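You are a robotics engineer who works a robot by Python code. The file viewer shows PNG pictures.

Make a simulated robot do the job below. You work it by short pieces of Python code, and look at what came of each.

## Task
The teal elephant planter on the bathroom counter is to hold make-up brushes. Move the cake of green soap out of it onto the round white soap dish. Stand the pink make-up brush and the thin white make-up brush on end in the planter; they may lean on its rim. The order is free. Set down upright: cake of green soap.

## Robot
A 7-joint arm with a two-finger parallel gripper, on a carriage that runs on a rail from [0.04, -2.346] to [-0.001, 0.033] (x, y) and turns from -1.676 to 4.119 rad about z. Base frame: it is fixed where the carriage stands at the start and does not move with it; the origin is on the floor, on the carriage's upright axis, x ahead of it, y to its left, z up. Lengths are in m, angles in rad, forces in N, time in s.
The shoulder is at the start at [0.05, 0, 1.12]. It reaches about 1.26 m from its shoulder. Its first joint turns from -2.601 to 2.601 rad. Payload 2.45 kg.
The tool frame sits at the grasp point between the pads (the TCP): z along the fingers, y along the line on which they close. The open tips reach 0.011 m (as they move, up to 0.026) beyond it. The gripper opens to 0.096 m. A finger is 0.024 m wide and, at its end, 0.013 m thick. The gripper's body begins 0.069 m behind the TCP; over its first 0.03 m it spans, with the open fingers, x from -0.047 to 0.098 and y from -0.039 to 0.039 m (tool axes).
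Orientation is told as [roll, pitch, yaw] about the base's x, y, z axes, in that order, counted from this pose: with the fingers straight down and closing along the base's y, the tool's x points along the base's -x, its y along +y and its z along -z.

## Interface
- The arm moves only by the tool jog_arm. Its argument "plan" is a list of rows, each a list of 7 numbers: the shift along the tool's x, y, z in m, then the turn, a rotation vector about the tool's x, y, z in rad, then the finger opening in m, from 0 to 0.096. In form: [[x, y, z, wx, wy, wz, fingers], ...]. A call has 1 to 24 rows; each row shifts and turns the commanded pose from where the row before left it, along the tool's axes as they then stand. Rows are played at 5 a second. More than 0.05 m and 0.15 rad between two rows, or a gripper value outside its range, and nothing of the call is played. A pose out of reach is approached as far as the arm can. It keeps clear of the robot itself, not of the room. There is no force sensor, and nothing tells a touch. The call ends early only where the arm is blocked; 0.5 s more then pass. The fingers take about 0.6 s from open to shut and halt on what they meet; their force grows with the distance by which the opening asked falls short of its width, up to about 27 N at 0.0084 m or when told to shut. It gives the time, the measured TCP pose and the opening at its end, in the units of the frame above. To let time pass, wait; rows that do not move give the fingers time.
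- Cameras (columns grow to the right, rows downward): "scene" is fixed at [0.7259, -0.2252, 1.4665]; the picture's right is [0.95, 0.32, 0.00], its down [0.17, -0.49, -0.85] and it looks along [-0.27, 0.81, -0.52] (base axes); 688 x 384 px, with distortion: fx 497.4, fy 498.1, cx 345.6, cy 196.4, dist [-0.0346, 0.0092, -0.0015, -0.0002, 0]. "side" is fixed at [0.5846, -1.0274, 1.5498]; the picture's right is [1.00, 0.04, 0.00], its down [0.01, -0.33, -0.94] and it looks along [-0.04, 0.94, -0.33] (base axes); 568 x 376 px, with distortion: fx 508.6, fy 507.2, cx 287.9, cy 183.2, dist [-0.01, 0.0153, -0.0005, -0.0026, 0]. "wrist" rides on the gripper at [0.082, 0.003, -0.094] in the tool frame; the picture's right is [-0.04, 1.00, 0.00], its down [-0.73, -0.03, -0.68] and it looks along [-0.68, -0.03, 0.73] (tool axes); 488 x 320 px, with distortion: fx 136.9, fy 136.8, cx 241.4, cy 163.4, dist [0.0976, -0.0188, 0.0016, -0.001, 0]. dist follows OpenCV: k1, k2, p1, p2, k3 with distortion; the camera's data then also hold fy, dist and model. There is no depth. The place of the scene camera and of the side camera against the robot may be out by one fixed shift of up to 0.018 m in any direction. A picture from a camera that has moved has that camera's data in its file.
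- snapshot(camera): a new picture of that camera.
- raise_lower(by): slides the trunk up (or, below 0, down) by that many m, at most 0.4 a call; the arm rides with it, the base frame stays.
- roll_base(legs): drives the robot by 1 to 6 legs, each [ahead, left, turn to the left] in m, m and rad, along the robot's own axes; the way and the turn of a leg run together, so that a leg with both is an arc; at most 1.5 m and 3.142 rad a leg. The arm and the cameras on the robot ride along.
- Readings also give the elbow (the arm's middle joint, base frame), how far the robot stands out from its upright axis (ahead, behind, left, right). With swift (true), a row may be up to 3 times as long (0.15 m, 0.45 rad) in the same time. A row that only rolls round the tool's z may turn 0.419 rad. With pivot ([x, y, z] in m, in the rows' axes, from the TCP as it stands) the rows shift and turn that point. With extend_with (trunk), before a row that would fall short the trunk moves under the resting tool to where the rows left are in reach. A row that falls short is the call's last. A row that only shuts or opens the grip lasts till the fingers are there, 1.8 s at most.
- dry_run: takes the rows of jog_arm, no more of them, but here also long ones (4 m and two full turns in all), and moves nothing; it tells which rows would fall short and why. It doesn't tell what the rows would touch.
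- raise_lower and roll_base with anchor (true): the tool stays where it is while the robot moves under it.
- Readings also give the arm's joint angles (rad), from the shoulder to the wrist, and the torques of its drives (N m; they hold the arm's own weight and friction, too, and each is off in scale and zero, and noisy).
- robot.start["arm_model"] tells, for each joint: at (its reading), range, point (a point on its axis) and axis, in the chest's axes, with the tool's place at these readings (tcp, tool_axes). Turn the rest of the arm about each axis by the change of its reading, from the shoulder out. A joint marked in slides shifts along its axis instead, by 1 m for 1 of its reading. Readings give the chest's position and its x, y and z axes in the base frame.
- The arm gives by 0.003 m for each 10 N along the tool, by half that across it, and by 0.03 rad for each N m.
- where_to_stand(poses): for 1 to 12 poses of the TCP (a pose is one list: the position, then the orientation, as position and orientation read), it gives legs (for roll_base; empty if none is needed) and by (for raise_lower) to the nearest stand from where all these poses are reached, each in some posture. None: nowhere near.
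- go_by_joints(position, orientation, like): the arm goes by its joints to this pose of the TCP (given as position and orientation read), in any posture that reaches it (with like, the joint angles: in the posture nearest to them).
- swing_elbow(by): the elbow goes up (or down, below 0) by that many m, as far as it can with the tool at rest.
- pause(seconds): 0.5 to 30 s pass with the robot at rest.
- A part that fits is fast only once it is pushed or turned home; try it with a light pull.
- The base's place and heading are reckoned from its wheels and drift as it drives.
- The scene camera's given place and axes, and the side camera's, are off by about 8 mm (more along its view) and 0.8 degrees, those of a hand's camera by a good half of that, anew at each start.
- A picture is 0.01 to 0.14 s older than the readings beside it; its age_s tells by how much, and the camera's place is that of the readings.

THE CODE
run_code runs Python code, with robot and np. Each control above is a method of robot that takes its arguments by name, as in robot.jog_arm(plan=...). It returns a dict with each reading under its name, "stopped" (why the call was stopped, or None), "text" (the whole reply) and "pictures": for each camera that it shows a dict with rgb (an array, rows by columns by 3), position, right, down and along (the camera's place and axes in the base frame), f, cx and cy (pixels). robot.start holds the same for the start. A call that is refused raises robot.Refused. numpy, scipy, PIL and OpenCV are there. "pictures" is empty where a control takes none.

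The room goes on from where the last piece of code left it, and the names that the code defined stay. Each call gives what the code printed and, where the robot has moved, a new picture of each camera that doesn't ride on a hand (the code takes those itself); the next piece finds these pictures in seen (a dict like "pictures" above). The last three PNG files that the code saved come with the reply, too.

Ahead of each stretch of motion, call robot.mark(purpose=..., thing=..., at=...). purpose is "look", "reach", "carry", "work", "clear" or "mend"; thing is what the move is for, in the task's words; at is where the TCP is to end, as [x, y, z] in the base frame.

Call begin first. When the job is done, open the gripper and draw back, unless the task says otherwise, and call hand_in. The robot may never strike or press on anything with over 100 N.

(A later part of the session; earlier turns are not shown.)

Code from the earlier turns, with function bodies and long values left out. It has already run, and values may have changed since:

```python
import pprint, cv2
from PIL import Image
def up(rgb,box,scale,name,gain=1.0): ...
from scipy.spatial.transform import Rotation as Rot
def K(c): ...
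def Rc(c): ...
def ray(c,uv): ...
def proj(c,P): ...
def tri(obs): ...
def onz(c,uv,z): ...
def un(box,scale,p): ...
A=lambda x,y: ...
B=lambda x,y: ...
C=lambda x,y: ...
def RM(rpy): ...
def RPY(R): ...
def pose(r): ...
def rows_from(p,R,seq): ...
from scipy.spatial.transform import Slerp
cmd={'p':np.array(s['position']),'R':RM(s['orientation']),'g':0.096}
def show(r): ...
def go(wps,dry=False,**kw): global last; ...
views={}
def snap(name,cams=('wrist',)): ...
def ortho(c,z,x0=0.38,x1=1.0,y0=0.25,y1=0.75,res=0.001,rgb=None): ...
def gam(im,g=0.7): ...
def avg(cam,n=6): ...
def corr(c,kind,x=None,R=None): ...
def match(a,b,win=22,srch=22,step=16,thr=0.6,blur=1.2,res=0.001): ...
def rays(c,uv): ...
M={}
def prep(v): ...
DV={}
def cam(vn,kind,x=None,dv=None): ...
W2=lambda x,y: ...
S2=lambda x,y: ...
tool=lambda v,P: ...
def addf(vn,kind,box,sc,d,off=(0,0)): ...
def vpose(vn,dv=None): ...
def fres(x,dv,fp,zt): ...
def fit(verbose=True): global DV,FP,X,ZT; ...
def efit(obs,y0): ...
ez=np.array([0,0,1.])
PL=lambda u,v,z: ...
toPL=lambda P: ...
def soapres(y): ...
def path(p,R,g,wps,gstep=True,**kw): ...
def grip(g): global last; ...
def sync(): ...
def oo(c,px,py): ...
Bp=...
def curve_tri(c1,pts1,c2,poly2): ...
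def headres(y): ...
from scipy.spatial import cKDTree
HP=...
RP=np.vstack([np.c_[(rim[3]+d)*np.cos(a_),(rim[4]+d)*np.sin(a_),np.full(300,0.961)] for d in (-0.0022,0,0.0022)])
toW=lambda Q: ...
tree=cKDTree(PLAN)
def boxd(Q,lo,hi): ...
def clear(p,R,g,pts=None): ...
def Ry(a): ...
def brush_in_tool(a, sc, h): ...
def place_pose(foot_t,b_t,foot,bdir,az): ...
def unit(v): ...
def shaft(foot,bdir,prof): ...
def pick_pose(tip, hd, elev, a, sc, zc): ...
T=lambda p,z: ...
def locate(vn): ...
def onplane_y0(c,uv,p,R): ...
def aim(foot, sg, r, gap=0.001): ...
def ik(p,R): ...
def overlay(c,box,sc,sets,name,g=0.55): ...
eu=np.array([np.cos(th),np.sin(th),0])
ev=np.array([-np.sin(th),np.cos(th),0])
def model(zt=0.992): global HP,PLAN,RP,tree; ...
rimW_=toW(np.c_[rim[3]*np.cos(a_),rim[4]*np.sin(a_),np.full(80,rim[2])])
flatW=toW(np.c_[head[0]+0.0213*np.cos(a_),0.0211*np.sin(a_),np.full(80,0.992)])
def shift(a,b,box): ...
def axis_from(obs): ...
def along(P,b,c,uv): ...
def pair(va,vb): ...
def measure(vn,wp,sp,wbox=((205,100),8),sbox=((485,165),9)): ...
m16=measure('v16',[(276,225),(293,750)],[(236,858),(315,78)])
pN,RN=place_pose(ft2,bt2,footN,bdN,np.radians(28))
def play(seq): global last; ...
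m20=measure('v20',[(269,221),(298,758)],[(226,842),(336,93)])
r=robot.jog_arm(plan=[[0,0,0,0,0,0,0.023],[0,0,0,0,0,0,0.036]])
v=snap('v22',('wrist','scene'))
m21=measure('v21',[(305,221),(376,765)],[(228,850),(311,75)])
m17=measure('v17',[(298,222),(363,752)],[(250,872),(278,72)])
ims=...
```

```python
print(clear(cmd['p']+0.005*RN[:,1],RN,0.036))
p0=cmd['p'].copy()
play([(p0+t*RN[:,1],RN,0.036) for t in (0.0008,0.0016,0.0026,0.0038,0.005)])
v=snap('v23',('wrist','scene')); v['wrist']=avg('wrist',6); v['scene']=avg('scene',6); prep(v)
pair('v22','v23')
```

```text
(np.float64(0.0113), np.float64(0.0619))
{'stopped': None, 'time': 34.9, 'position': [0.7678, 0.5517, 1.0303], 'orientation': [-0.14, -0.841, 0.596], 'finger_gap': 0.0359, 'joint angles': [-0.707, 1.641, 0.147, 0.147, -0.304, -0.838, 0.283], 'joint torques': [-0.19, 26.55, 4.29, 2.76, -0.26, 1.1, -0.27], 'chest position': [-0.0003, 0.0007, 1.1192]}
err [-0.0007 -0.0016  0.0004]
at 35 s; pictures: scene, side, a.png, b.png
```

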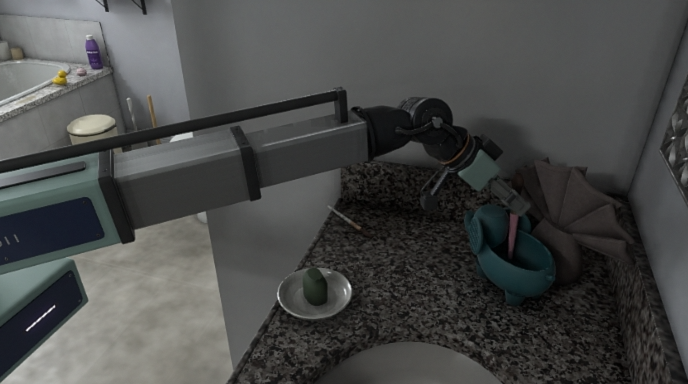

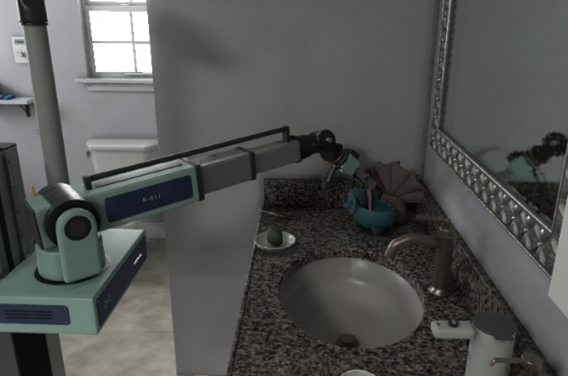

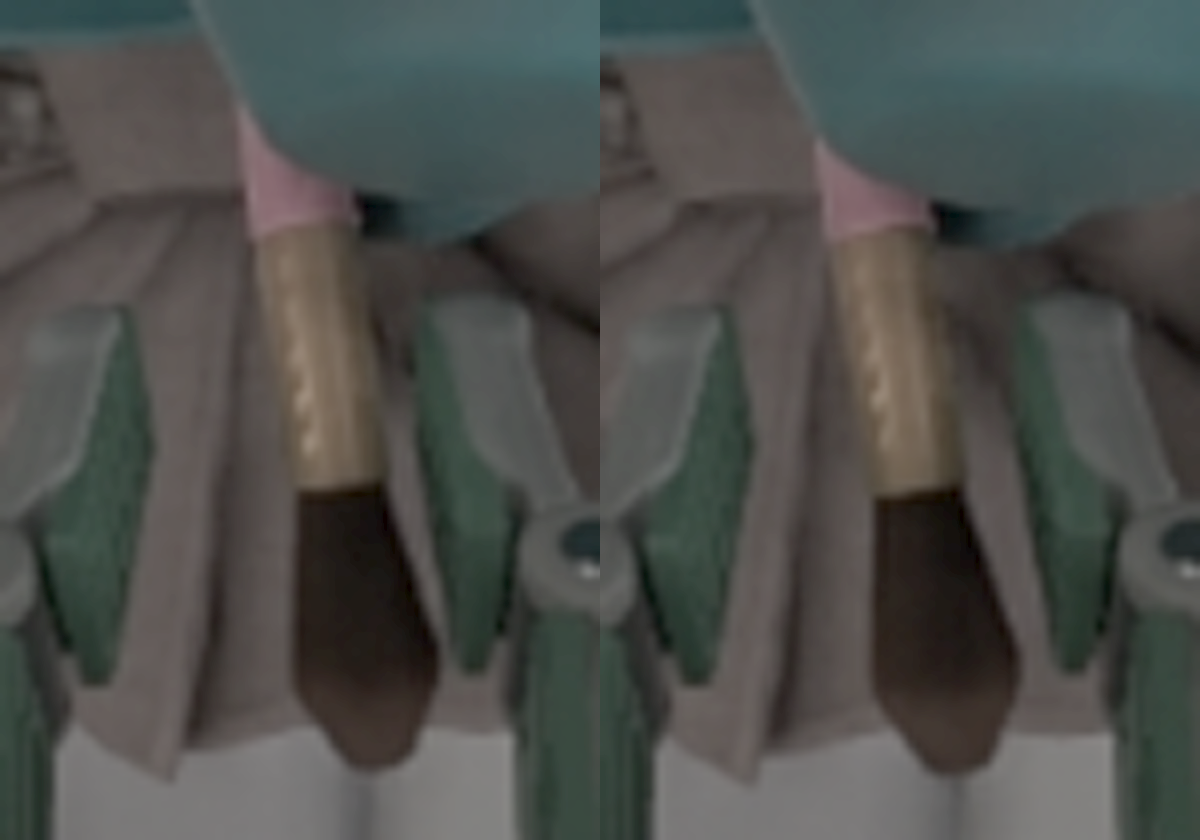

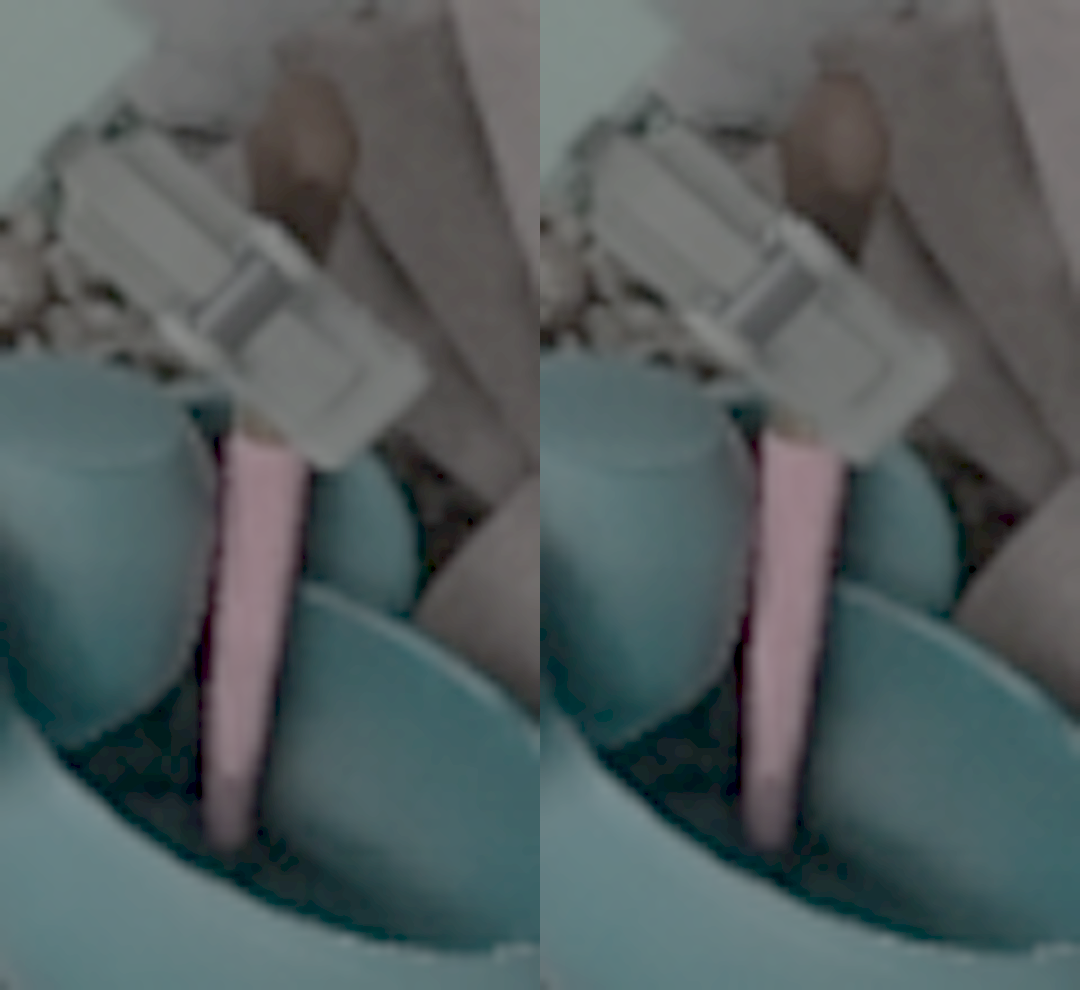

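```python
m23=measure('v23',[(282,229),(353,770)],[(228,850),(303,72)])
Q=m23[0]+np.linspace(0.03,0.1,141)[:,None]*m23[1]
dh=cKDTree(toW(HP)).query(Q)[0]; dr=cKDTree(toW(RP)).query(Q)[0]; print('head',dh.min().round(4),Q[dh.argmin()][2],'rim',dr.min().round(4))
f0w=np.array([0.4774,0.5935]); hdW=np.radians(-34.0); tipW=np.r_[f0w-0.082*np.array([np.cos(hdW),np.sin(hdW)]),0.884]
aW=np.radians(38)
pW,RW=pick_pose(tipW,hdW,0.0,aW,0.113,0.8808); print(pW,RPY(RW))
pb=cmd['p']-0.055*RN[:,2]+0.002*RN[:,1]
sl=Slerp([0,1],Rot.from_matrix([RN,RW])); print(np.linalg.norm(Rot.from_matrix(RN.T@RW).as_rotvec()))
wps=[(pb,RN,0.044),(np.array([0.63,0.535,1.06]),sl(0.42).as_matrix(),0.044),(pW+np.array([0.02,-0.012,0.075]),sl(0.9).as_matrix(),0.044),(pW+np.array([0,0,0.025]),RW,0.044)]
seq=path(cmd['p'],cmd['R'],0.036,wps,vmax=0.03,wmax=0.13)
PINK=m23[0]+np.linspace(0.0,0.162,60)[:,None]*m23[1]
for p,R,g in seq: print(p.round(3),clear(p,R,g),clear(p,R,g,PINK),ik(p,R),(p+R@np.array([0.098,0,-0.1])).round(3))
go(wps,dry=True,vmax=0.03,wmax=0.13)
```

```text
v23 at rim [-0.0394  0.0259  0.962 ] foot [-0.0287  0.0235  0.9063] top [-0.0593  0.0305  1.0661] lean 11.1 167.0 | tool [ 0.0826 -0.0081  0.0955] [-0.741  0.099 -0.664]
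head 0.0064 0.966142910861075 rim 0.0062
[0.50878645 0.57232957 0.90907022] [ 5.55111512e-17  6.63225116e-01 -5.93411946e-01]
1.8308605290371136
[0.76 0.55 1.04] (np.float64(0.0188), np.float64(0.0738)) (np.float64(0.018), np.float64(0.0697)) (array([0.611, 0.486, 1.184]), np.float64(49.0)) [0.637 0.483 1.033]
[0.744 0.542 1.058] (np.float64(0.0366), np.float64(0.0976)) (np.float64(0.0216), np.float64(0.0953)) (array([0.595, 0.478, 1.202]), np.float64(51.0)) [0.621 0.476 1.052]
[0.725 0.538 1.066] (np.float64(0.0456), np.float64(0.1146)) (np.float64(0.0379), np.float64(0.1135)) (array([0.579, 0.476, 1.214]), np.float64(53.0)) [0.601 0.474 1.063]
[0.708 0.537 1.066] (np.float64(0.0447), np.float64(0.127)) (np.float64(0.0542), np.float64(0.1206)) (array([0.575, 0.482, 1.227]), np.float64(60.0)) [0.58  0.481 1.075]
[0.692 0.536 1.065] (np.float64(0.0449), np.float64(0.1387)) (np.float64(0.0696), np.float64(0.1264)) (array([0.573, 0.487, 1.24 ]), np.float64(65.0)) [0.562 0.488 1.088]
[0.676 0.536 1.064] (np.float64(0.052), np.float64(0.1475)) (np.float64(0.0861), np.float64(0.1312)) (array([0.573, 0.492, 1.25 ]), np.float64(71.0)) [0.547 0.495 1.1  ]
[0.661 0.535 1.063] (np.float64(0.0578), np.float64(0.1522)) (np.float64(0.1016), np.float64(0.1353)) (array([0.575, 0.495, 1.258]), np.float64(76.0)) [0.534 0.502 1.112]
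[0.646 0.535 1.062] (np.float64(0.0677), np.float64(0.1529)) (np.float64(0.1169), np.float64(0.1387)) (array([0.578, 0.497, 1.264]), np.float64(81.0)) [0.522 0.509 1.123]
[0.631 0.535 1.06 ] (np.float64(0.0807), np.float64(0.1521)) (np.float64(0.1324), np.float64(0.1416)) (array([0.583, 0.499, 1.268]), np.float64(85.0)) [0.513 0.516 1.134]
[0.616 0.536 1.057] (np.float64(0.0946), np.float64(0.1503)) (np.float64(0.1478), np.float64(0.143)) (array([0.587, 0.5  , 1.269]), np.float64(89.0)) [0.505 0.523 1.142]
[0.601 0.538 1.051] (np.float64(0.1091), np.float64(0.1464)) (np.float64(0.1594), np.float64(0.143)) (array([0.592, 0.5  , 1.264]), np.float64(93.0)) [0.499 0.53  1.147]
[0.586 0.541 1.042] (np.float64(0.1212), np.float64(0.1406)) (np.float64(0.1692), np.float64(0.1432)) (array([0.597, 0.501, 1.255]), np.float64(95.0)) [0.495 0.538 1.148]
[0.571 0.545 1.031] (np.float64(0.1327), np.float64(0.1334)) (np.float64(0.1755), np.float64(0.1448)) (array([0.602, 0.502, 1.241]), np.float64(97.0)) [0.492 0.546 1.146]
[0.557 0.549 1.018] (np.float64(0.142), np.float64(0.1252)) (np.float64(0.1782), np.float64(0.1472)) (array([0.607, 0.501, 1.223]), np.float64(99.0)) [0.49  0.554 1.141]
[0.544 0.554 1.004] (np.float64(0.1453), np.float64(0.1167)) (np.float64(0.182), np.float64(0.1454)) (array([0.612, 0.501, 1.202]), np.float64(100.0)) [0.491 0.561 1.133]
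[0.532 0.559 0.988] (np.float64(0.1425), np.float64(0.1106)) (np.float64(0.1879), np.float64(0.1399)) (array([0.616, 0.499, 1.178]), np.float64(100.0)) [0.493 0.568 1.122]
[0.521 0.564 0.968] (np.float64(0.138), np.float64(0.103)) (np.float64(0.1962), np.float64(0.1392)) (array([0.618, 0.498, 1.149]), np.float64(100.0)) [0.494 0.573 1.105]
[0.513 0.57  0.946] (np.float64(0.136), np.float64(0.0909)) (np.float64(0.2035), np.float64(0.1432)) (array([0.619, 0.498, 1.12 ]), np.float64(99.0)) [0.495 0.579 1.084]
[0.509 0.572 0.934] (np.float64(0.1363), np.float64(0.0843)) (np.float64(0.2073), np.float64(0.1457)) (array([0.619, 0.498, 1.105]), np.float64(98.0)) [0.496 0.581 1.073]
19 0.025696306519544788 0.12214632067351835
every row is in reach
at 35 s; pictures: scene, side
```

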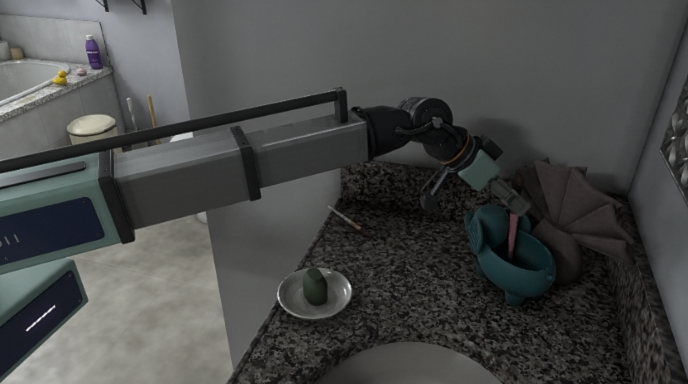

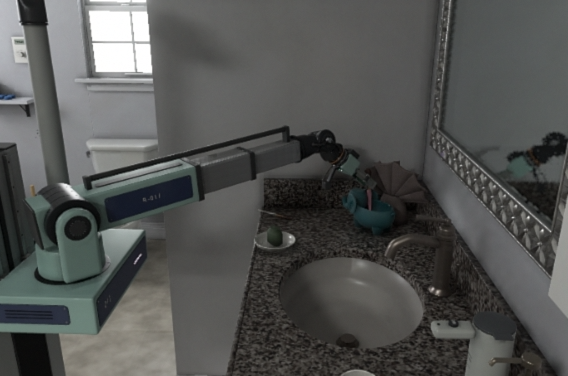

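```python
robot.mark(purpose='reach',thing='thin white make-up brush',at=pW.round(4).tolist())
seq=[(p,R,0.044 if i<8 else 0.028) for i,(p,R,g) in enumerate(seq)]
play(seq)
v=snap('v24',('wrist','scene','side')); v['wrist']=avg('wrist',4); v['scene']=avg('scene',6); prep(v)
up(v['wrist']['rgb'],(160,20,330,220),5,'a.png',0.7)
ims=[cv2.resize(views[k]['scene']['rgb'][165:275,485:545],None,fx=9,fy=9,interpolation=cv2.INTER_CUBIC) for k in ('v23','v24')]
Image.fromarray(gam(np.hstack(ims),0.45)).save('b.png')
```

```text
{'stopped': None, 'time': 39.2, 'position': [0.507, 0.5708, 0.9346], 'orientation': [-0.003, 0.665, -0.594], 'finger_gap': 0.0277, 'joint angles': [-0.717, 1.55, 0.147, 0.147, 0.648, -1.716, 1.353], 'joint torques': [-0.17, 24.82, 1.89, 0.26, 0.99, -0.21, -0.36], 'chest position': [-0.0003, 0.0007, 1.1192]}
err [-0.0018 -0.0015  0.0005]
at 39 s; pictures: scene, side, a.png, b.png
```

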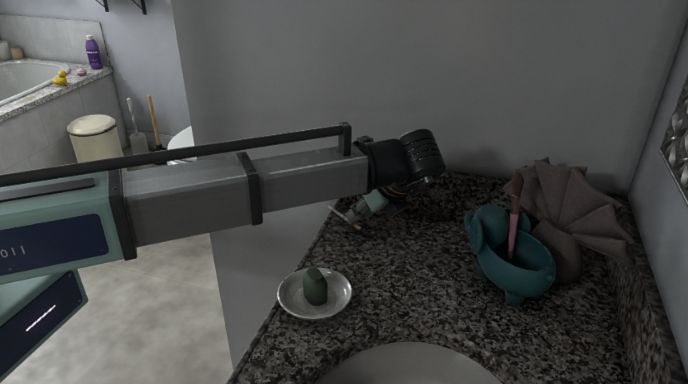

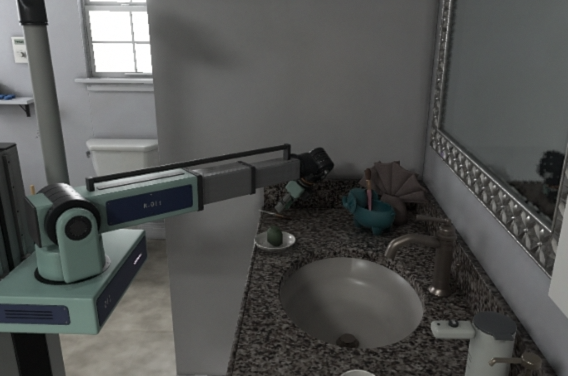

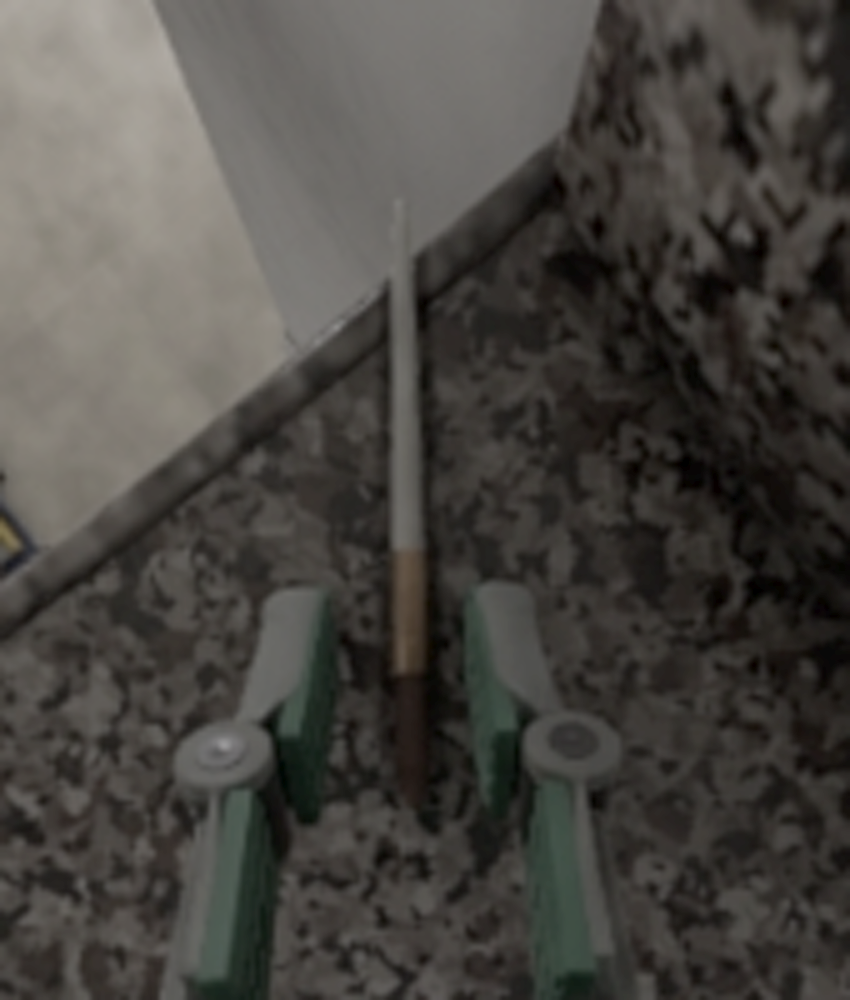

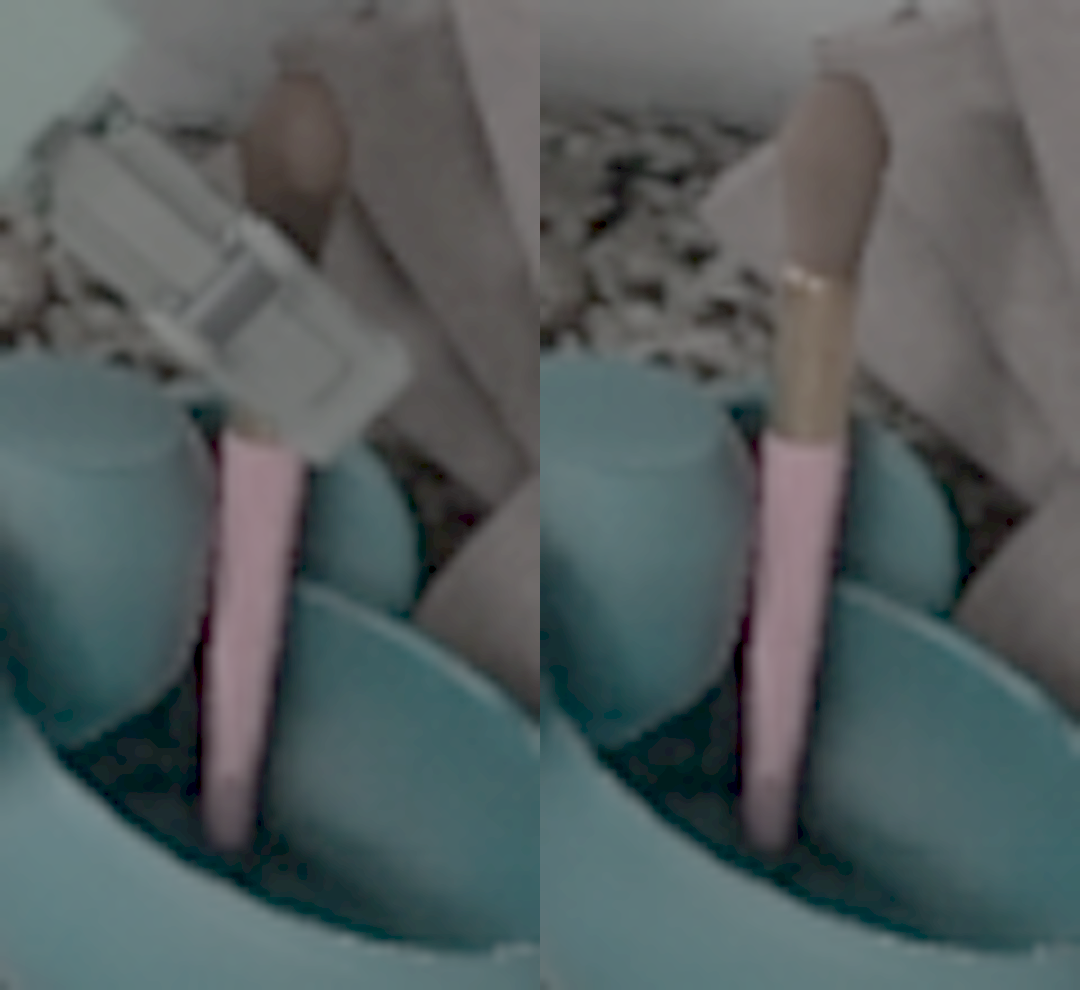

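```python
m=match(('v0','scene'),('v24','wrist'),win=14,srch=8,step=10,thr=0.7,blur=1.0); print(len(m),np.median([x[5:] for x in m],0)); M[('v0','scene'),('v24','wrist')]=m
p24,R24=locate('v24'); off=p24-cmd['p']; print('off',off,RPY(R24))
W24=cam('v24','wrist'); W10=cam('v10','wrist'); cS=cam('v6','scene'); cW0=cam('v0','wrist')
U=lambda p:un((160,20),5,p)
T=lambda p,z:onz(W24,U(p),z)
print('tip',tri([(W24,U((399,203))),(cS,Bp['w tip'][0][1]),(cW0,Bp['w tip'][1][1])]))
print('f0',tri([(W24,U((409,550))),(cS,Bp['w f0'][0][1]),(cW0,Bp['w f0'][1][1]),(W10,un((140,20),5,(81,267)))]))
print('f1',tri([(W24,U((411,675))),(cS,Bp['w f1'][0][1]),(cW0,Bp['w f1'][1][1]),(W10,un((140,20),5,(186,372)))]))
print('end',tri([(W24,U((413,805))),(cS,Bp['w end'][0][1]),(cW0,Bp['w end'][1][1]),(W10,un((140,20),5,(302,477)))]))
tp=T((399,200),0.884); a0=T((409,550),0.886); a1=T((411,675),0.887); en=T((413,808),0.885)
print(tp,a0,a1,en,np.degrees(np.arctan2(*(a1-tp)[1::-1])),[np.linalg.norm((x-tp)[:2]).round(4) for x in (a0,a1,en)])
print('widths',[np.linalg.norm(T(a,z)-T(b,z)).round(4) for a,b,z in [((391,230),(409,230),0.884),((391,420),(420,420),0.884),((393,560),(426,560),0.884),((395,670),(426,670),0.884),((396,740),(430,740),0.884)]])
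```

```text
235 [-1.2594056   0.07759333]
located [ 0.0013  0.0002  0.0002 -0.0007  0.0012 -0.0019] 0.09305723118218623
off [-0.00038008 -0.00110068  0.00024166] [-0.00442452  0.66602352 -0.59610635]
tip (array([0.4096, 0.6407, 0.8823]), [0.0005, 0.0009, 0.0007])
f0 (array([0.4776, 0.5926, 0.8857]), [0.0017, 0.0006, 0.0023, 0.0011])
f1 (array([0.5033, 0.5747, 0.8861]), [0.0014, 0.0006, 0.0015, 0.0006])
end (array([0.5324, 0.5565, 0.8862]), [0.0005, 0.0006, 0.0007, 0.001])
[0.4103 0.6401 0.884 ] [0.4776 0.5943 0.886 ] [0.5038 0.576  0.887 ] [0.5328 0.5557 0.885 ] -34.43303452079029 [np.float64(0.0814), np.float64(0.1134), np.float64(0.1488)]
widths [np.float64(0.0044), np.float64(0.0073), np.float64(0.0085), np.float64(0.0081), np.float64(0.009)]
at 39 s; pictures: none, as the robot has not moved
```

```python
hdW=np.radians(-34.5); tipW=np.array([0.4101,0.6402,0.883])
pW,RW=pick_pose(tipW,hdW,0.0,aW,0.112,0.8802)
go([(pW-off,RW,0.028)],n=4)
v=snap('v25',('wrist','scene')); v['wrist']=avg('wrist',3); prep(v)
m=match(('v0','scene'),('v25','wrist'),win=14,srch=8,step=10,thr=0.7,blur=1.0); print(len(m),np.median([x[5:] for x in m],0)); M[('v0','scene'),('v25','wrist')]=m
p25,R25=locate('v25'); print(p25-pW,'corner z',(p25+R25@np.array([-0.012,0,0.026]))[2])
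up(v['wrist']['rgb'],(170,30,320,230),5,'a.png',0.7)
up(v['scene']['rgb'],(320,185,400,250),12,'b.png',0.55)
```

```text
{'stopped': None, 'time': 40.4, 'position': [0.5093, 0.5724, 0.909], 'orientation': [-0.004, 0.669, -0.601], 'finger_gap': 0.0277, 'joint angles': [-0.717, 1.517, 0.148, 0.148, 0.648, -1.684, 1.337], 'joint torques': [-0.28, 25.33, -0.09, -0.58, 0.77, -0.03, -0.33], 'chest position': [-0.0003, 0.0007, 1.1192]}
err [ 0.0009 -0.0016  0.0008] [0.0007 0.0065 0.0036]
234 [-0.4714954   0.04462004]
located [ 0.0006  0.0001 -0.0006  0.0003 -0.0003 -0.0012] 0.11416732744758598
[ 1.32444360e-03 -8.53162254e-05  1.70054598e-04] corner z 0.8808004569233211
at 40 s; pictures: scene, side, a.png, b.png
```

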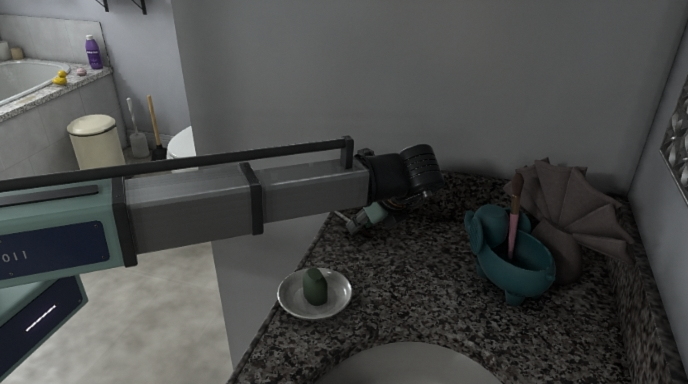

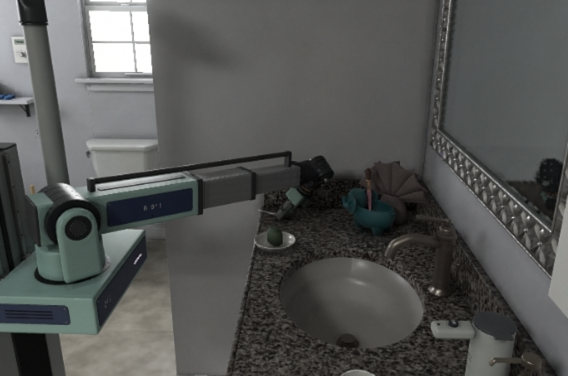

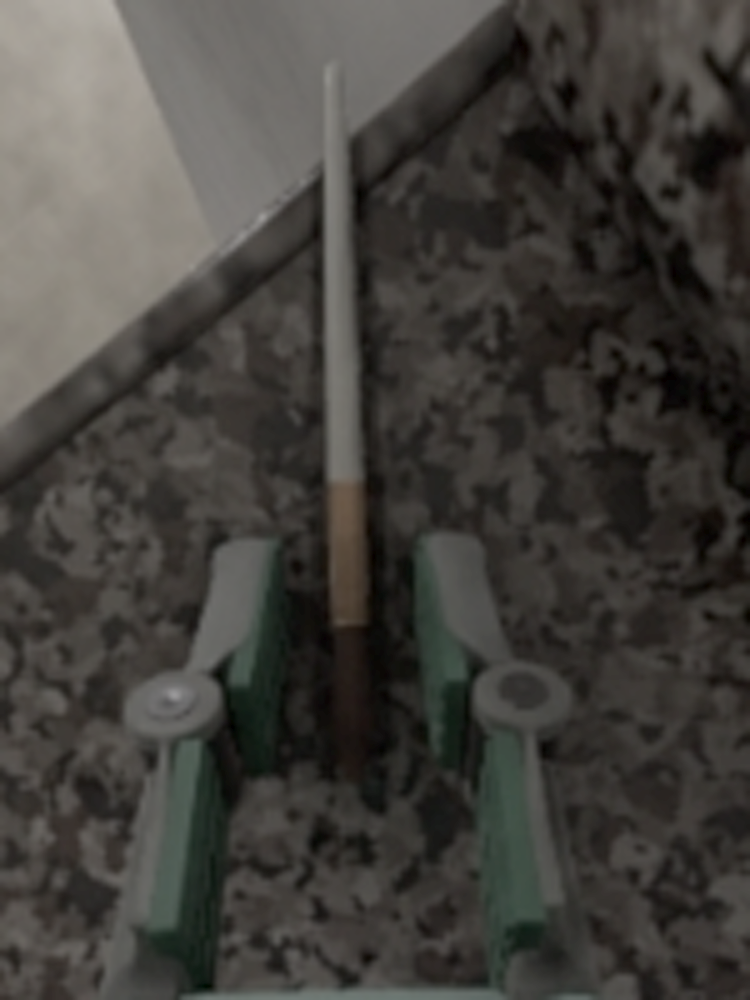

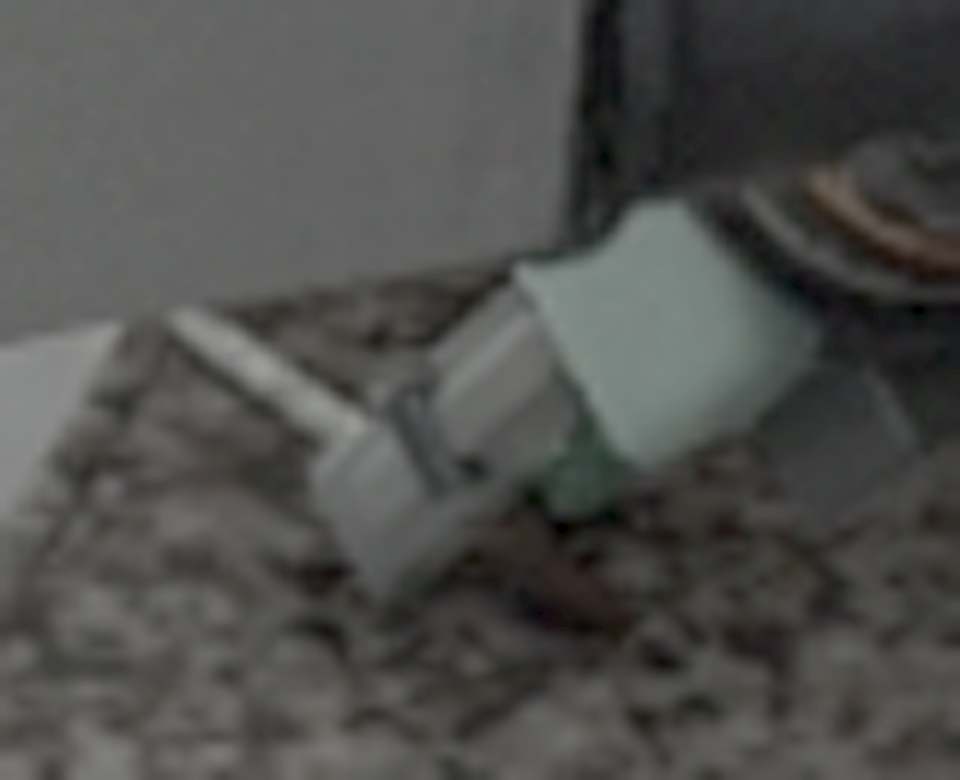

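```python
grip(0.0)
v=snap('v26',('wrist','scene')); v['wrist']=avg('wrist',4); prep(v)
ims=[cv2.resize(views[k]['wrist']['rgb'][30:215,200:280],None,fx=6,fy=6,interpolation=cv2.INTER_CUBIC) for k in ('v25','v26')]
Image.fromarray(gam(np.hstack(ims),0.55)).save('a.png')
```

```text
{'stopped': None, 'time': 41.2, 'position': [0.5095, 0.5724, 0.9088], 'orientation': [-0.004, 0.669, -0.601], 'finger_gap': 0.0092, 'joint angles': [-0.717, 1.517, 0.148, 0.148, 0.648, -1.684, 1.337], 'joint torques': [-0.25, 25.31, -0.96, -1.29, 0.87, -0.1, -0.35], 'chest position': [-0.0003, 0.0007, 1.1192]}
at 41 s; pictures: scene, side, a.png
```

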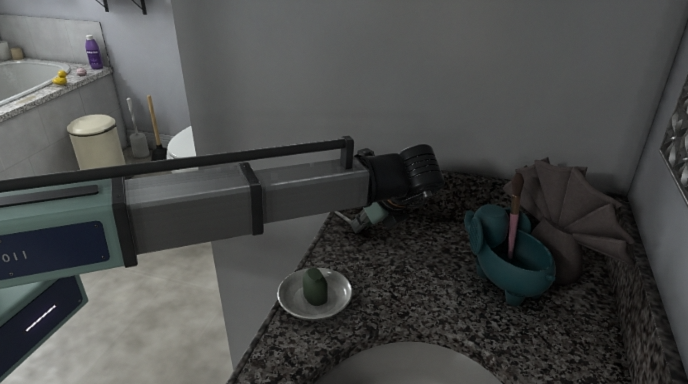

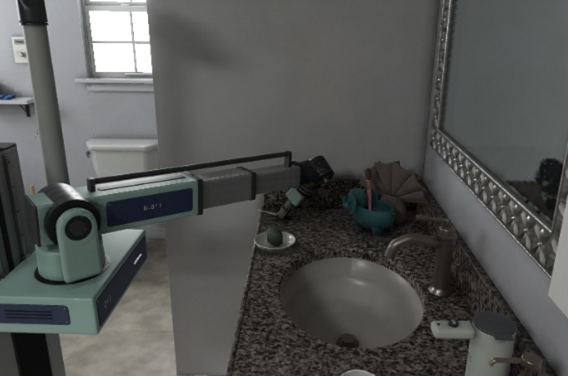

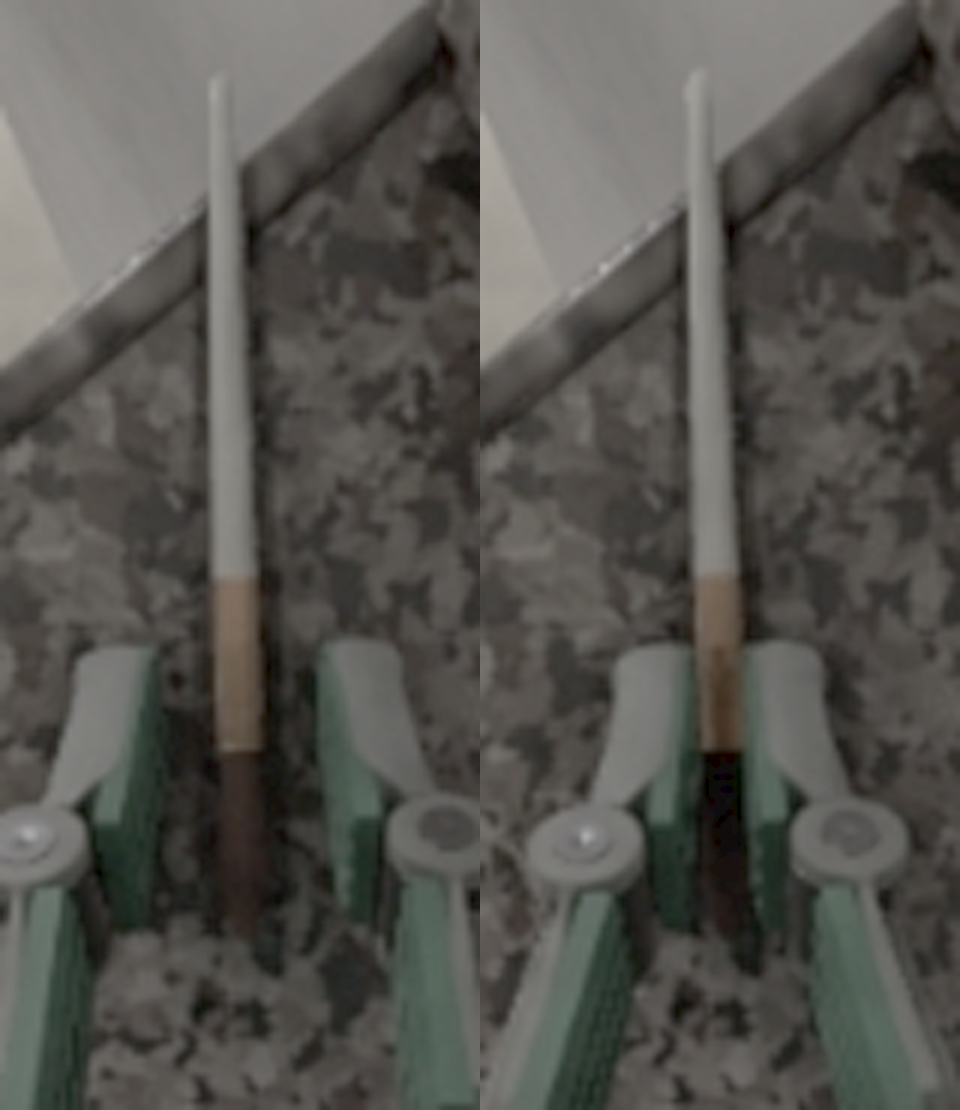

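```python
bw=unit(np.array([0.5326,0.5561,0.8850])-np.array([0.4098,0.6406,0.8833]))
ftW=R25.T@(np.array([0.4098,0.6406,0.8833])-p25); btW=R25.T@bw; print(ftW,btW)
DV['v26']=np.zeros(6); W26=cam('v26','wrist'); p26,R26=vpose('v26')
qs=[]
for uv,q in ((un((200,30),6,(697-480,70)),ftW),(un((200,30),6,(722-480,750)),ftW+0.1135*btW)):
    o,d=onplane_y0(W26,uv,p26,R26); qs.append(o+d*((q-o)@d)); print(qs[-1].round(4),q.round(4))
ftW=qs[0]; btW=unit(np.array([btW[0],(qs[1][1]-qs[0][1])/0.1135,btW[2]]))
footW=PL(-0.035,-0.0212,0.9068); bdW=aim(footW,-1,0.0037,0.0)
for az in (-20,-10,0,10,20,30,42,60,80,100): 
    p,R=place_pose(ftW,btW,footW,bdW,np.radians(az)); print(az,p.round(4),[float(clear(p,R,g)[0]) for g in (0.009,0.022,0.03)],clear(p,R,0.022)[1],clear(p,R,0.03,PINK),ik(p,R),(p+R@np.array([0.098,0,-0.1])).round(3))
```

```text
[ 0.07881602 -0.00019467  0.09457287] [-0.77750665 -0.00275687 -0.62886867]
[ 0.0796 -0.0005  0.0946] [ 0.0788 -0.0002  0.0946]
[-0.0093 -0.0002  0.0233] [-0.0094 -0.0005  0.0232]
notch [-0.0434 -0.026 ] lean 10.1 dir -150.0
-20 [0.7137 0.5313 1.0222] [0.0049, 0.0049, 0.0051] 0.0847 (np.float64(0.0335), np.float64(0.092)) (array([0.535, 0.596, 1.127]), np.float64(73.0)) [0.587 0.578 0.985]
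-10 [0.7126 0.5273 1.0222] [0.005, 0.0055, 0.0061] 0.0867 (np.float64(0.0372), np.float64(0.0995)) (array([0.526, 0.563, 1.127]), np.float64(65.0)) [0.58  0.55  0.985]
0 [0.7122 0.5232 1.0223] [0.0054, 0.0056, 0.0054] 0.0881 (np.float64(0.0417), np.float64(0.1064)) (array([0.523, 0.529, 1.128]), np.float64(56.0)) [0.577 0.521 0.986]
10 [0.7125 0.5191 1.0226] [0.0051, 0.0064, 0.0056] 0.0898 (np.float64(0.0467), np.float64(0.1127)) (array([0.526, 0.495, 1.131]), np.float64(48.0)) [0.579 0.493 0.988]
20 [0.7135 0.5151 1.023 ] [0.0048, 0.0052, 0.006] 0.0912 (np.float64(0.0511), np.float64(0.1175)) (array([0.535, 0.463, 1.134]), np.float64(41.0)) [0.587 0.465 0.991]
30 [0.7152 0.5114 1.0235] [0.0047, 0.0048, 0.0054] 0.092 (np.float64(0.0541), np.float64(0.1206)) (array([0.549, 0.433, 1.138]), np.float64(37.0)) [0.599 0.44  0.994]
42 [0.718  0.5074 1.0242] [0.0045, 0.0045, 0.0047] 0.0919 (np.float64(0.0565), np.float64(0.122)) (array([0.572, 0.401, 1.144]), np.float64(36.0)) [0.618 0.413 0.999]
60 [0.7235 0.5028 1.0254] [0.0041, 0.0041, 0.0041] 0.0914 (np.float64(0.0517), np.float64(0.1192)) (array([0.618, 0.364, 1.153]), np.float64(43.0)) [0.657 0.381 1.007]
80 [0.731  0.5001 1.0268] [0.0043, 0.0043, 0.0043] 0.0921 (np.float64(0.0428), np.float64(0.1098)) (array([0.678, 0.342, 1.165]), np.float64(59.0)) [0.708 0.362 1.017]
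100 [0.7389 0.5    1.0281] [0.0057, 0.0057, 0.0057] 0.0934 (np.float64(0.0346), np.float64(0.0963)) (array([0.743, 0.342, 1.176]), np.float64(75.0)) [0.763 0.362 1.026]
at 41 s; pictures: none, as the robot has not moved
```

```python
pG,RG=place_pose(ftW,btW,footW,bdW,np.radians(48)); print(pG,clear(pG,RG,0.022))
sl=Slerp([0,1],Rot.from_matrix([cmd['R'],RG])); print(np.linalg.norm(Rot.from_matrix(cmd['R'].T@RG).as_rotvec()))
hov=PL(-0.027,-0.017,0.978)-RG@ftW
wps=[(cmd['p']+np.array([0.002,-0.001,0.035]),cmd['R'],0.0),(np.array([0.55,0.55,1.03]),sl(0.28).as_matrix(),0.0),(np.array([0.63,0.52,1.11]),sl(0.68).as_matrix(),0.0),(hov+np.array([-0.022,-0.006,0.04]),sl(0.96).as_matrix(),0.0),(hov,RG,0.0)]
seq=path(cmd['p'],cmd['R'],0.0,wps,vmax=0.03,wmax=0.135)
for p,R,g in seq:
    Q=p+(ftW+np.linspace(0,0.15,30)[:,None]*btW)@R.T
    print(p.round(3),'foot',Q[0].round(3),'d',tree.query(Q)[0].min().round(3),'pink',cKDTree(PINK).query(Q)[0].min().round(3),ik(p,R),'cam',(p+R@np.array([0.098,0,-0.1])).round(3))
go(wps,dry=True,vmax=0.03,wmax=0.135)
```

```text
[0.71970643 0.5056976  1.02457413] (np.float64(0.0043), np.float64(0.0917))
2.146221831712155
[0.509 0.574 0.921] foot [0.409 0.642 0.895] d 0.184 pink 0.26 (array([0.619, 0.498, 1.091]), np.float64(97.0)) cam [0.496 0.583 1.06 ]
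[0.51  0.573 0.943] foot [0.41  0.641 0.918] d 0.178 pink 0.256 (array([0.62 , 0.497, 1.114]), np.float64(98.0)) cam [0.497 0.582 1.082]
[0.515 0.57  0.966] foot [0.414 0.631 0.93 ] d 0.167 pink 0.245 (array([0.611, 0.502, 1.148]), np.float64(99.0)) cam [0.487 0.577 1.103]
[0.523 0.565 0.986] foot [0.422 0.619 0.939] d 0.155 pink 0.232 (array([0.604, 0.502, 1.177]), np.float64(98.0)) cam [0.48  0.569 1.119]
[0.533 0.559 1.005] foot [0.434 0.605 0.947] d 0.144 pink 0.218 (array([0.597, 0.501, 1.203]), np.float64(98.0)) cam [0.475 0.558 1.132]
[0.544 0.553 1.021] foot [0.449 0.592 0.953] d 0.136 pink 0.203 (array([0.59 , 0.498, 1.226]), np.float64(97.0)) cam [0.473 0.547 1.142]
[0.555 0.548 1.037] foot [0.464 0.581 0.959] d 0.131 pink 0.19 (array([0.582, 0.494, 1.245]), np.float64(95.0)) cam [0.471 0.535 1.149]
[0.565 0.543 1.051] foot [0.482 0.57  0.964] d 0.129 pink 0.178 (array([0.574, 0.49 , 1.261]), np.float64(93.0)) cam [0.472 0.524 1.154]
[0.577 0.539 1.065] foot [0.502 0.56  0.97 ] d 0.129 pink 0.166 (array([0.567, 0.485, 1.275]), np.float64(90.0)) cam [0.474 0.511 1.157]
[0.589 0.534 1.079] foot [0.523 0.551 0.975] d 0.131 pink 0.156 (array([0.56 , 0.478, 1.286]), np.float64(87.0)) cam [0.479 0.499 1.158]
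[0.602 0.53  1.09 ] foot [0.547 0.542 0.98 ] d 0.13 pink 0.149 (array([0.555, 0.469, 1.293]), np.float64(84.0)) cam [0.487 0.485 1.158]
[0.615 0.525 1.101] foot [0.571 0.534 0.985] d 0.122 pink 0.142 (array([0.551, 0.46 , 1.297]), np.float64(80.0)) cam [0.498 0.472 1.155]
[0.629 0.52  1.109] foot [0.598 0.527 0.99 ] d 0.108 pink 0.138 (array([0.549, 0.449, 1.298]), np.float64(75.0)) cam [0.511 0.458 1.151]
[0.644 0.515 1.117] foot [0.626 0.52  0.995] d 0.088 pink 0.13 (array([0.55 , 0.436, 1.296]), np.float64(70.0)) cam [0.527 0.444 1.146]
[0.662 0.508 1.125] foot [0.656 0.513 1.001] d 0.063 pink 0.117 (array([0.555, 0.421, 1.292]), np.float64(65.0)) cam [0.547 0.428 1.14 ]
[0.679 0.502 1.131] foot [0.687 0.508 1.008] d 0.039 pink 0.103 (array([0.562, 0.406, 1.286]), np.float64(60.0)) cam [0.57  0.414 1.134]
[0.696 0.497 1.135] foot [0.716 0.505 1.013] d 0.022 pink 0.086 (array([0.57 , 0.392, 1.276]), np.float64(54.0)) cam [0.595 0.402 1.126]
[0.712 0.497 1.132] foot [0.742 0.507 1.013] d 0.023 pink 0.067 (array([0.58 , 0.383, 1.262]), np.float64(49.0)) cam [0.617 0.396 1.115]
[0.723 0.5   1.11 ] foot [0.757 0.511 0.991] d 0.02 pink 0.053 (array([0.59 , 0.383, 1.234]), np.float64(45.0)) cam [0.631 0.396 1.088]
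[0.728 0.503 1.096] foot [0.764 0.514 0.978] d 0.015 pink 0.046 (array([0.594, 0.384, 1.218]), np.float64(43.0)) cam [0.638 0.398 1.073]
20 0.025505749993060045 0.13181465323328317
every row is in reach
at 41 s; pictures: scene, side
```

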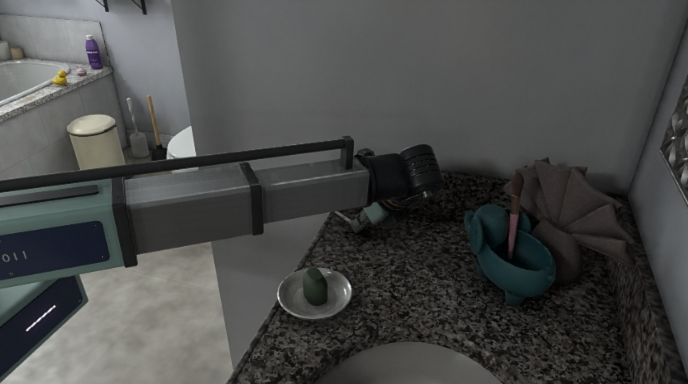

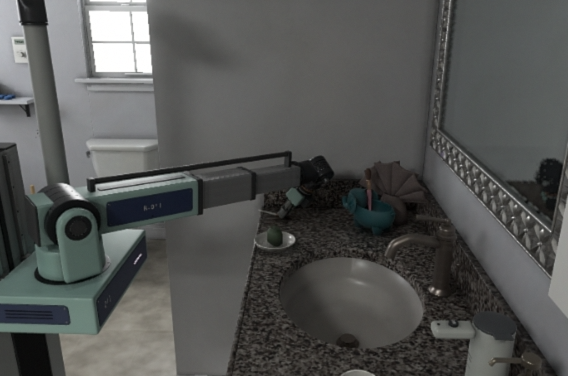

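```python
robot.mark(purpose='carry',thing='thin white make-up brush',at=pG.round(4).tolist())
go(wps,vmax=0.03,wmax=0.135)
v=snap('v27',('wrist','scene','side')); v['wrist']=avg('wrist',6); v['scene']=avg('scene',6); prep(v)
p27,R27=vpose('v27'); print('off',p27-cmd['p'],Rot.from_matrix(R27@cmd['R'].T).as_rotvec())
bw_=p27+(ftW+np.linspace(0,0.148,20)[:,None]*btW)@R27.T
overlay(cam('v27','wrist'),(160,0,330,210),5,[(rimW_,(255,0,0)),(flatW,(255,255,0)),(bw_,(0,0,255)),(PINK[::3],(0,255,0))],'a.png')
overlay(cam('v27','scene'),(455,130,565,280),7,[(bw_,(0,0,255)),(PINK[::3],(0,255,0))],'b.png',0.5)
```

```text
{'stopped': None, 'time': 45.7, 'position': [0.7272, 0.5023, 1.097], 'orientation': [-0.264, -0.945, 1.053], 'finger_gap': 0.0092, 'joint angles': [-0.614, 1.717, 0.106, 0.106, 0.138, -0.757, -0.354], 'joint torques': [-0.22, 24.11, 8.45, 4.66, 0.19, 1.27, -0.37], 'chest position': [-0.0003, 0.0007, 1.1192]}
err [-0.001  -0.0004  0.0012] [0.0027 0.005  0.0009]
off [-0.00078067  0.00053567  0.00040712] [0.00128451 0.00470755 0.00098217]
at 46 s; pictures: scene, side, a.png, b.png
```

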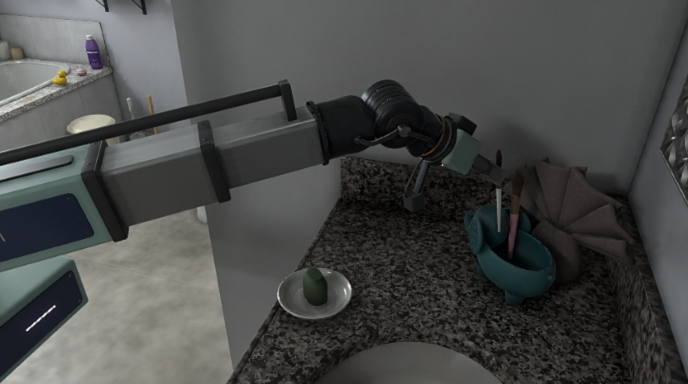

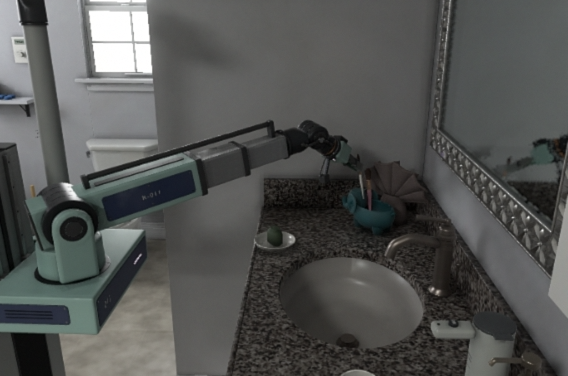

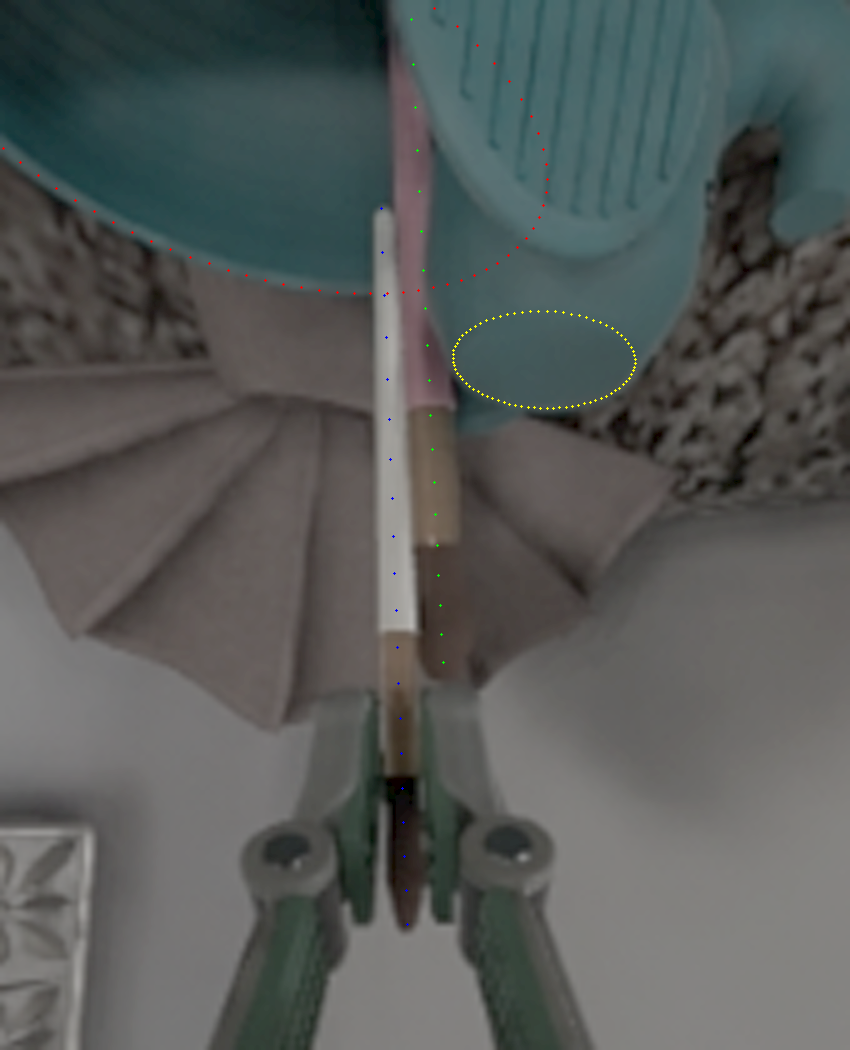

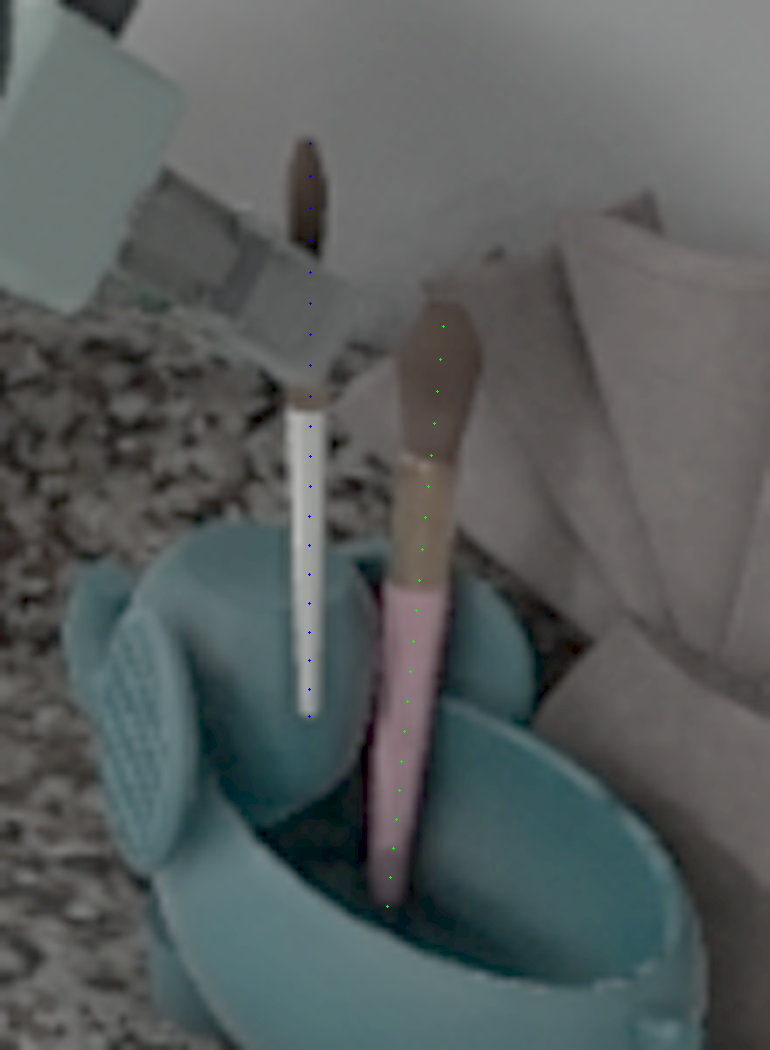

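```python
measure('v27',[(383,212),(407,928)],[(308,716),(308,138)],((160,0),5),((455,130),7))
off=np.array([-0.0012,0.0003,0.0005])
footW=PL(-0.035,-0.0212,0.9066); bdW=aim(footW,-1,0.0037,0.0004)
pG,RG=place_pose(ftW,btW,footW,bdW,np.radians(48))
go([(pG-off+0.03*ez+0.0035*eu+0.0015*ev,RG,0.0),(pG-off+0.006*ez+0.0012*eu+0.0005*ev,RG,0.0),(pG-off,RG,0.0)],vmax=0.015)
v=snap('v28',('wrist','scene','side')); v['wrist']=avg('wrist',6); v['scene']=avg('scene',6); prep(v)
p28,R28=vpose('v28'); print('foot',toPL(p28+R28@ftW),clear(p28,R28,0.02))
bw_=p28+(ftW+np.linspace(0,0.148,20)[:,None]*btW)@R28.T
overlay(cam('v28','wrist'),(195,90,285,205),8,[(bw_,(0,0,255)),(PINK[::3],(0,255,0))],'a.png')
overlay(cam('v28','scene'),(460,165,545,275),9,[(bw_,(0,0,255)),(PINK[::3],(0,255,0))],'b.png',0.5)
```

```text
v27 at rim [-0.0265 -0.0159  0.962 ] foot [-0.0289 -0.0174  0.9781] top [-0.0506 -0.0307  1.1254] lean 9.8 -148.0 | tool [ 0.0796 -0.      0.0948] [-0.774 -0.    -0.633]
notch [-0.0428 -0.0259] lean 9.5 dir -149.0
{'stopped': None, 'time': 47.5, 'position': [0.7213, 0.5019, 1.0257], 'orientation': [-0.261, -0.954, 1.05], 'finger_gap': 0.0092, 'joint angles': [-0.618, 1.611, 0.101, 0.101, 0.159, -0.641, -0.372], 'joint torques': [-0.31, 20.04, 3.37, 1.24, 0.05, 0.55, -0.16], 'chest position': [-0.0007, 0.0005, 1.1193]}
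err [-0.0006 -0.0026  0.0016] [ 0.0035 -0.0066  0.0003]
foot [-0.0335 -0.0202  0.908 ] (np.float64(0.0053), np.float64(0.0919))
at 48 s; pictures: scene, side, a.png, b.png
```

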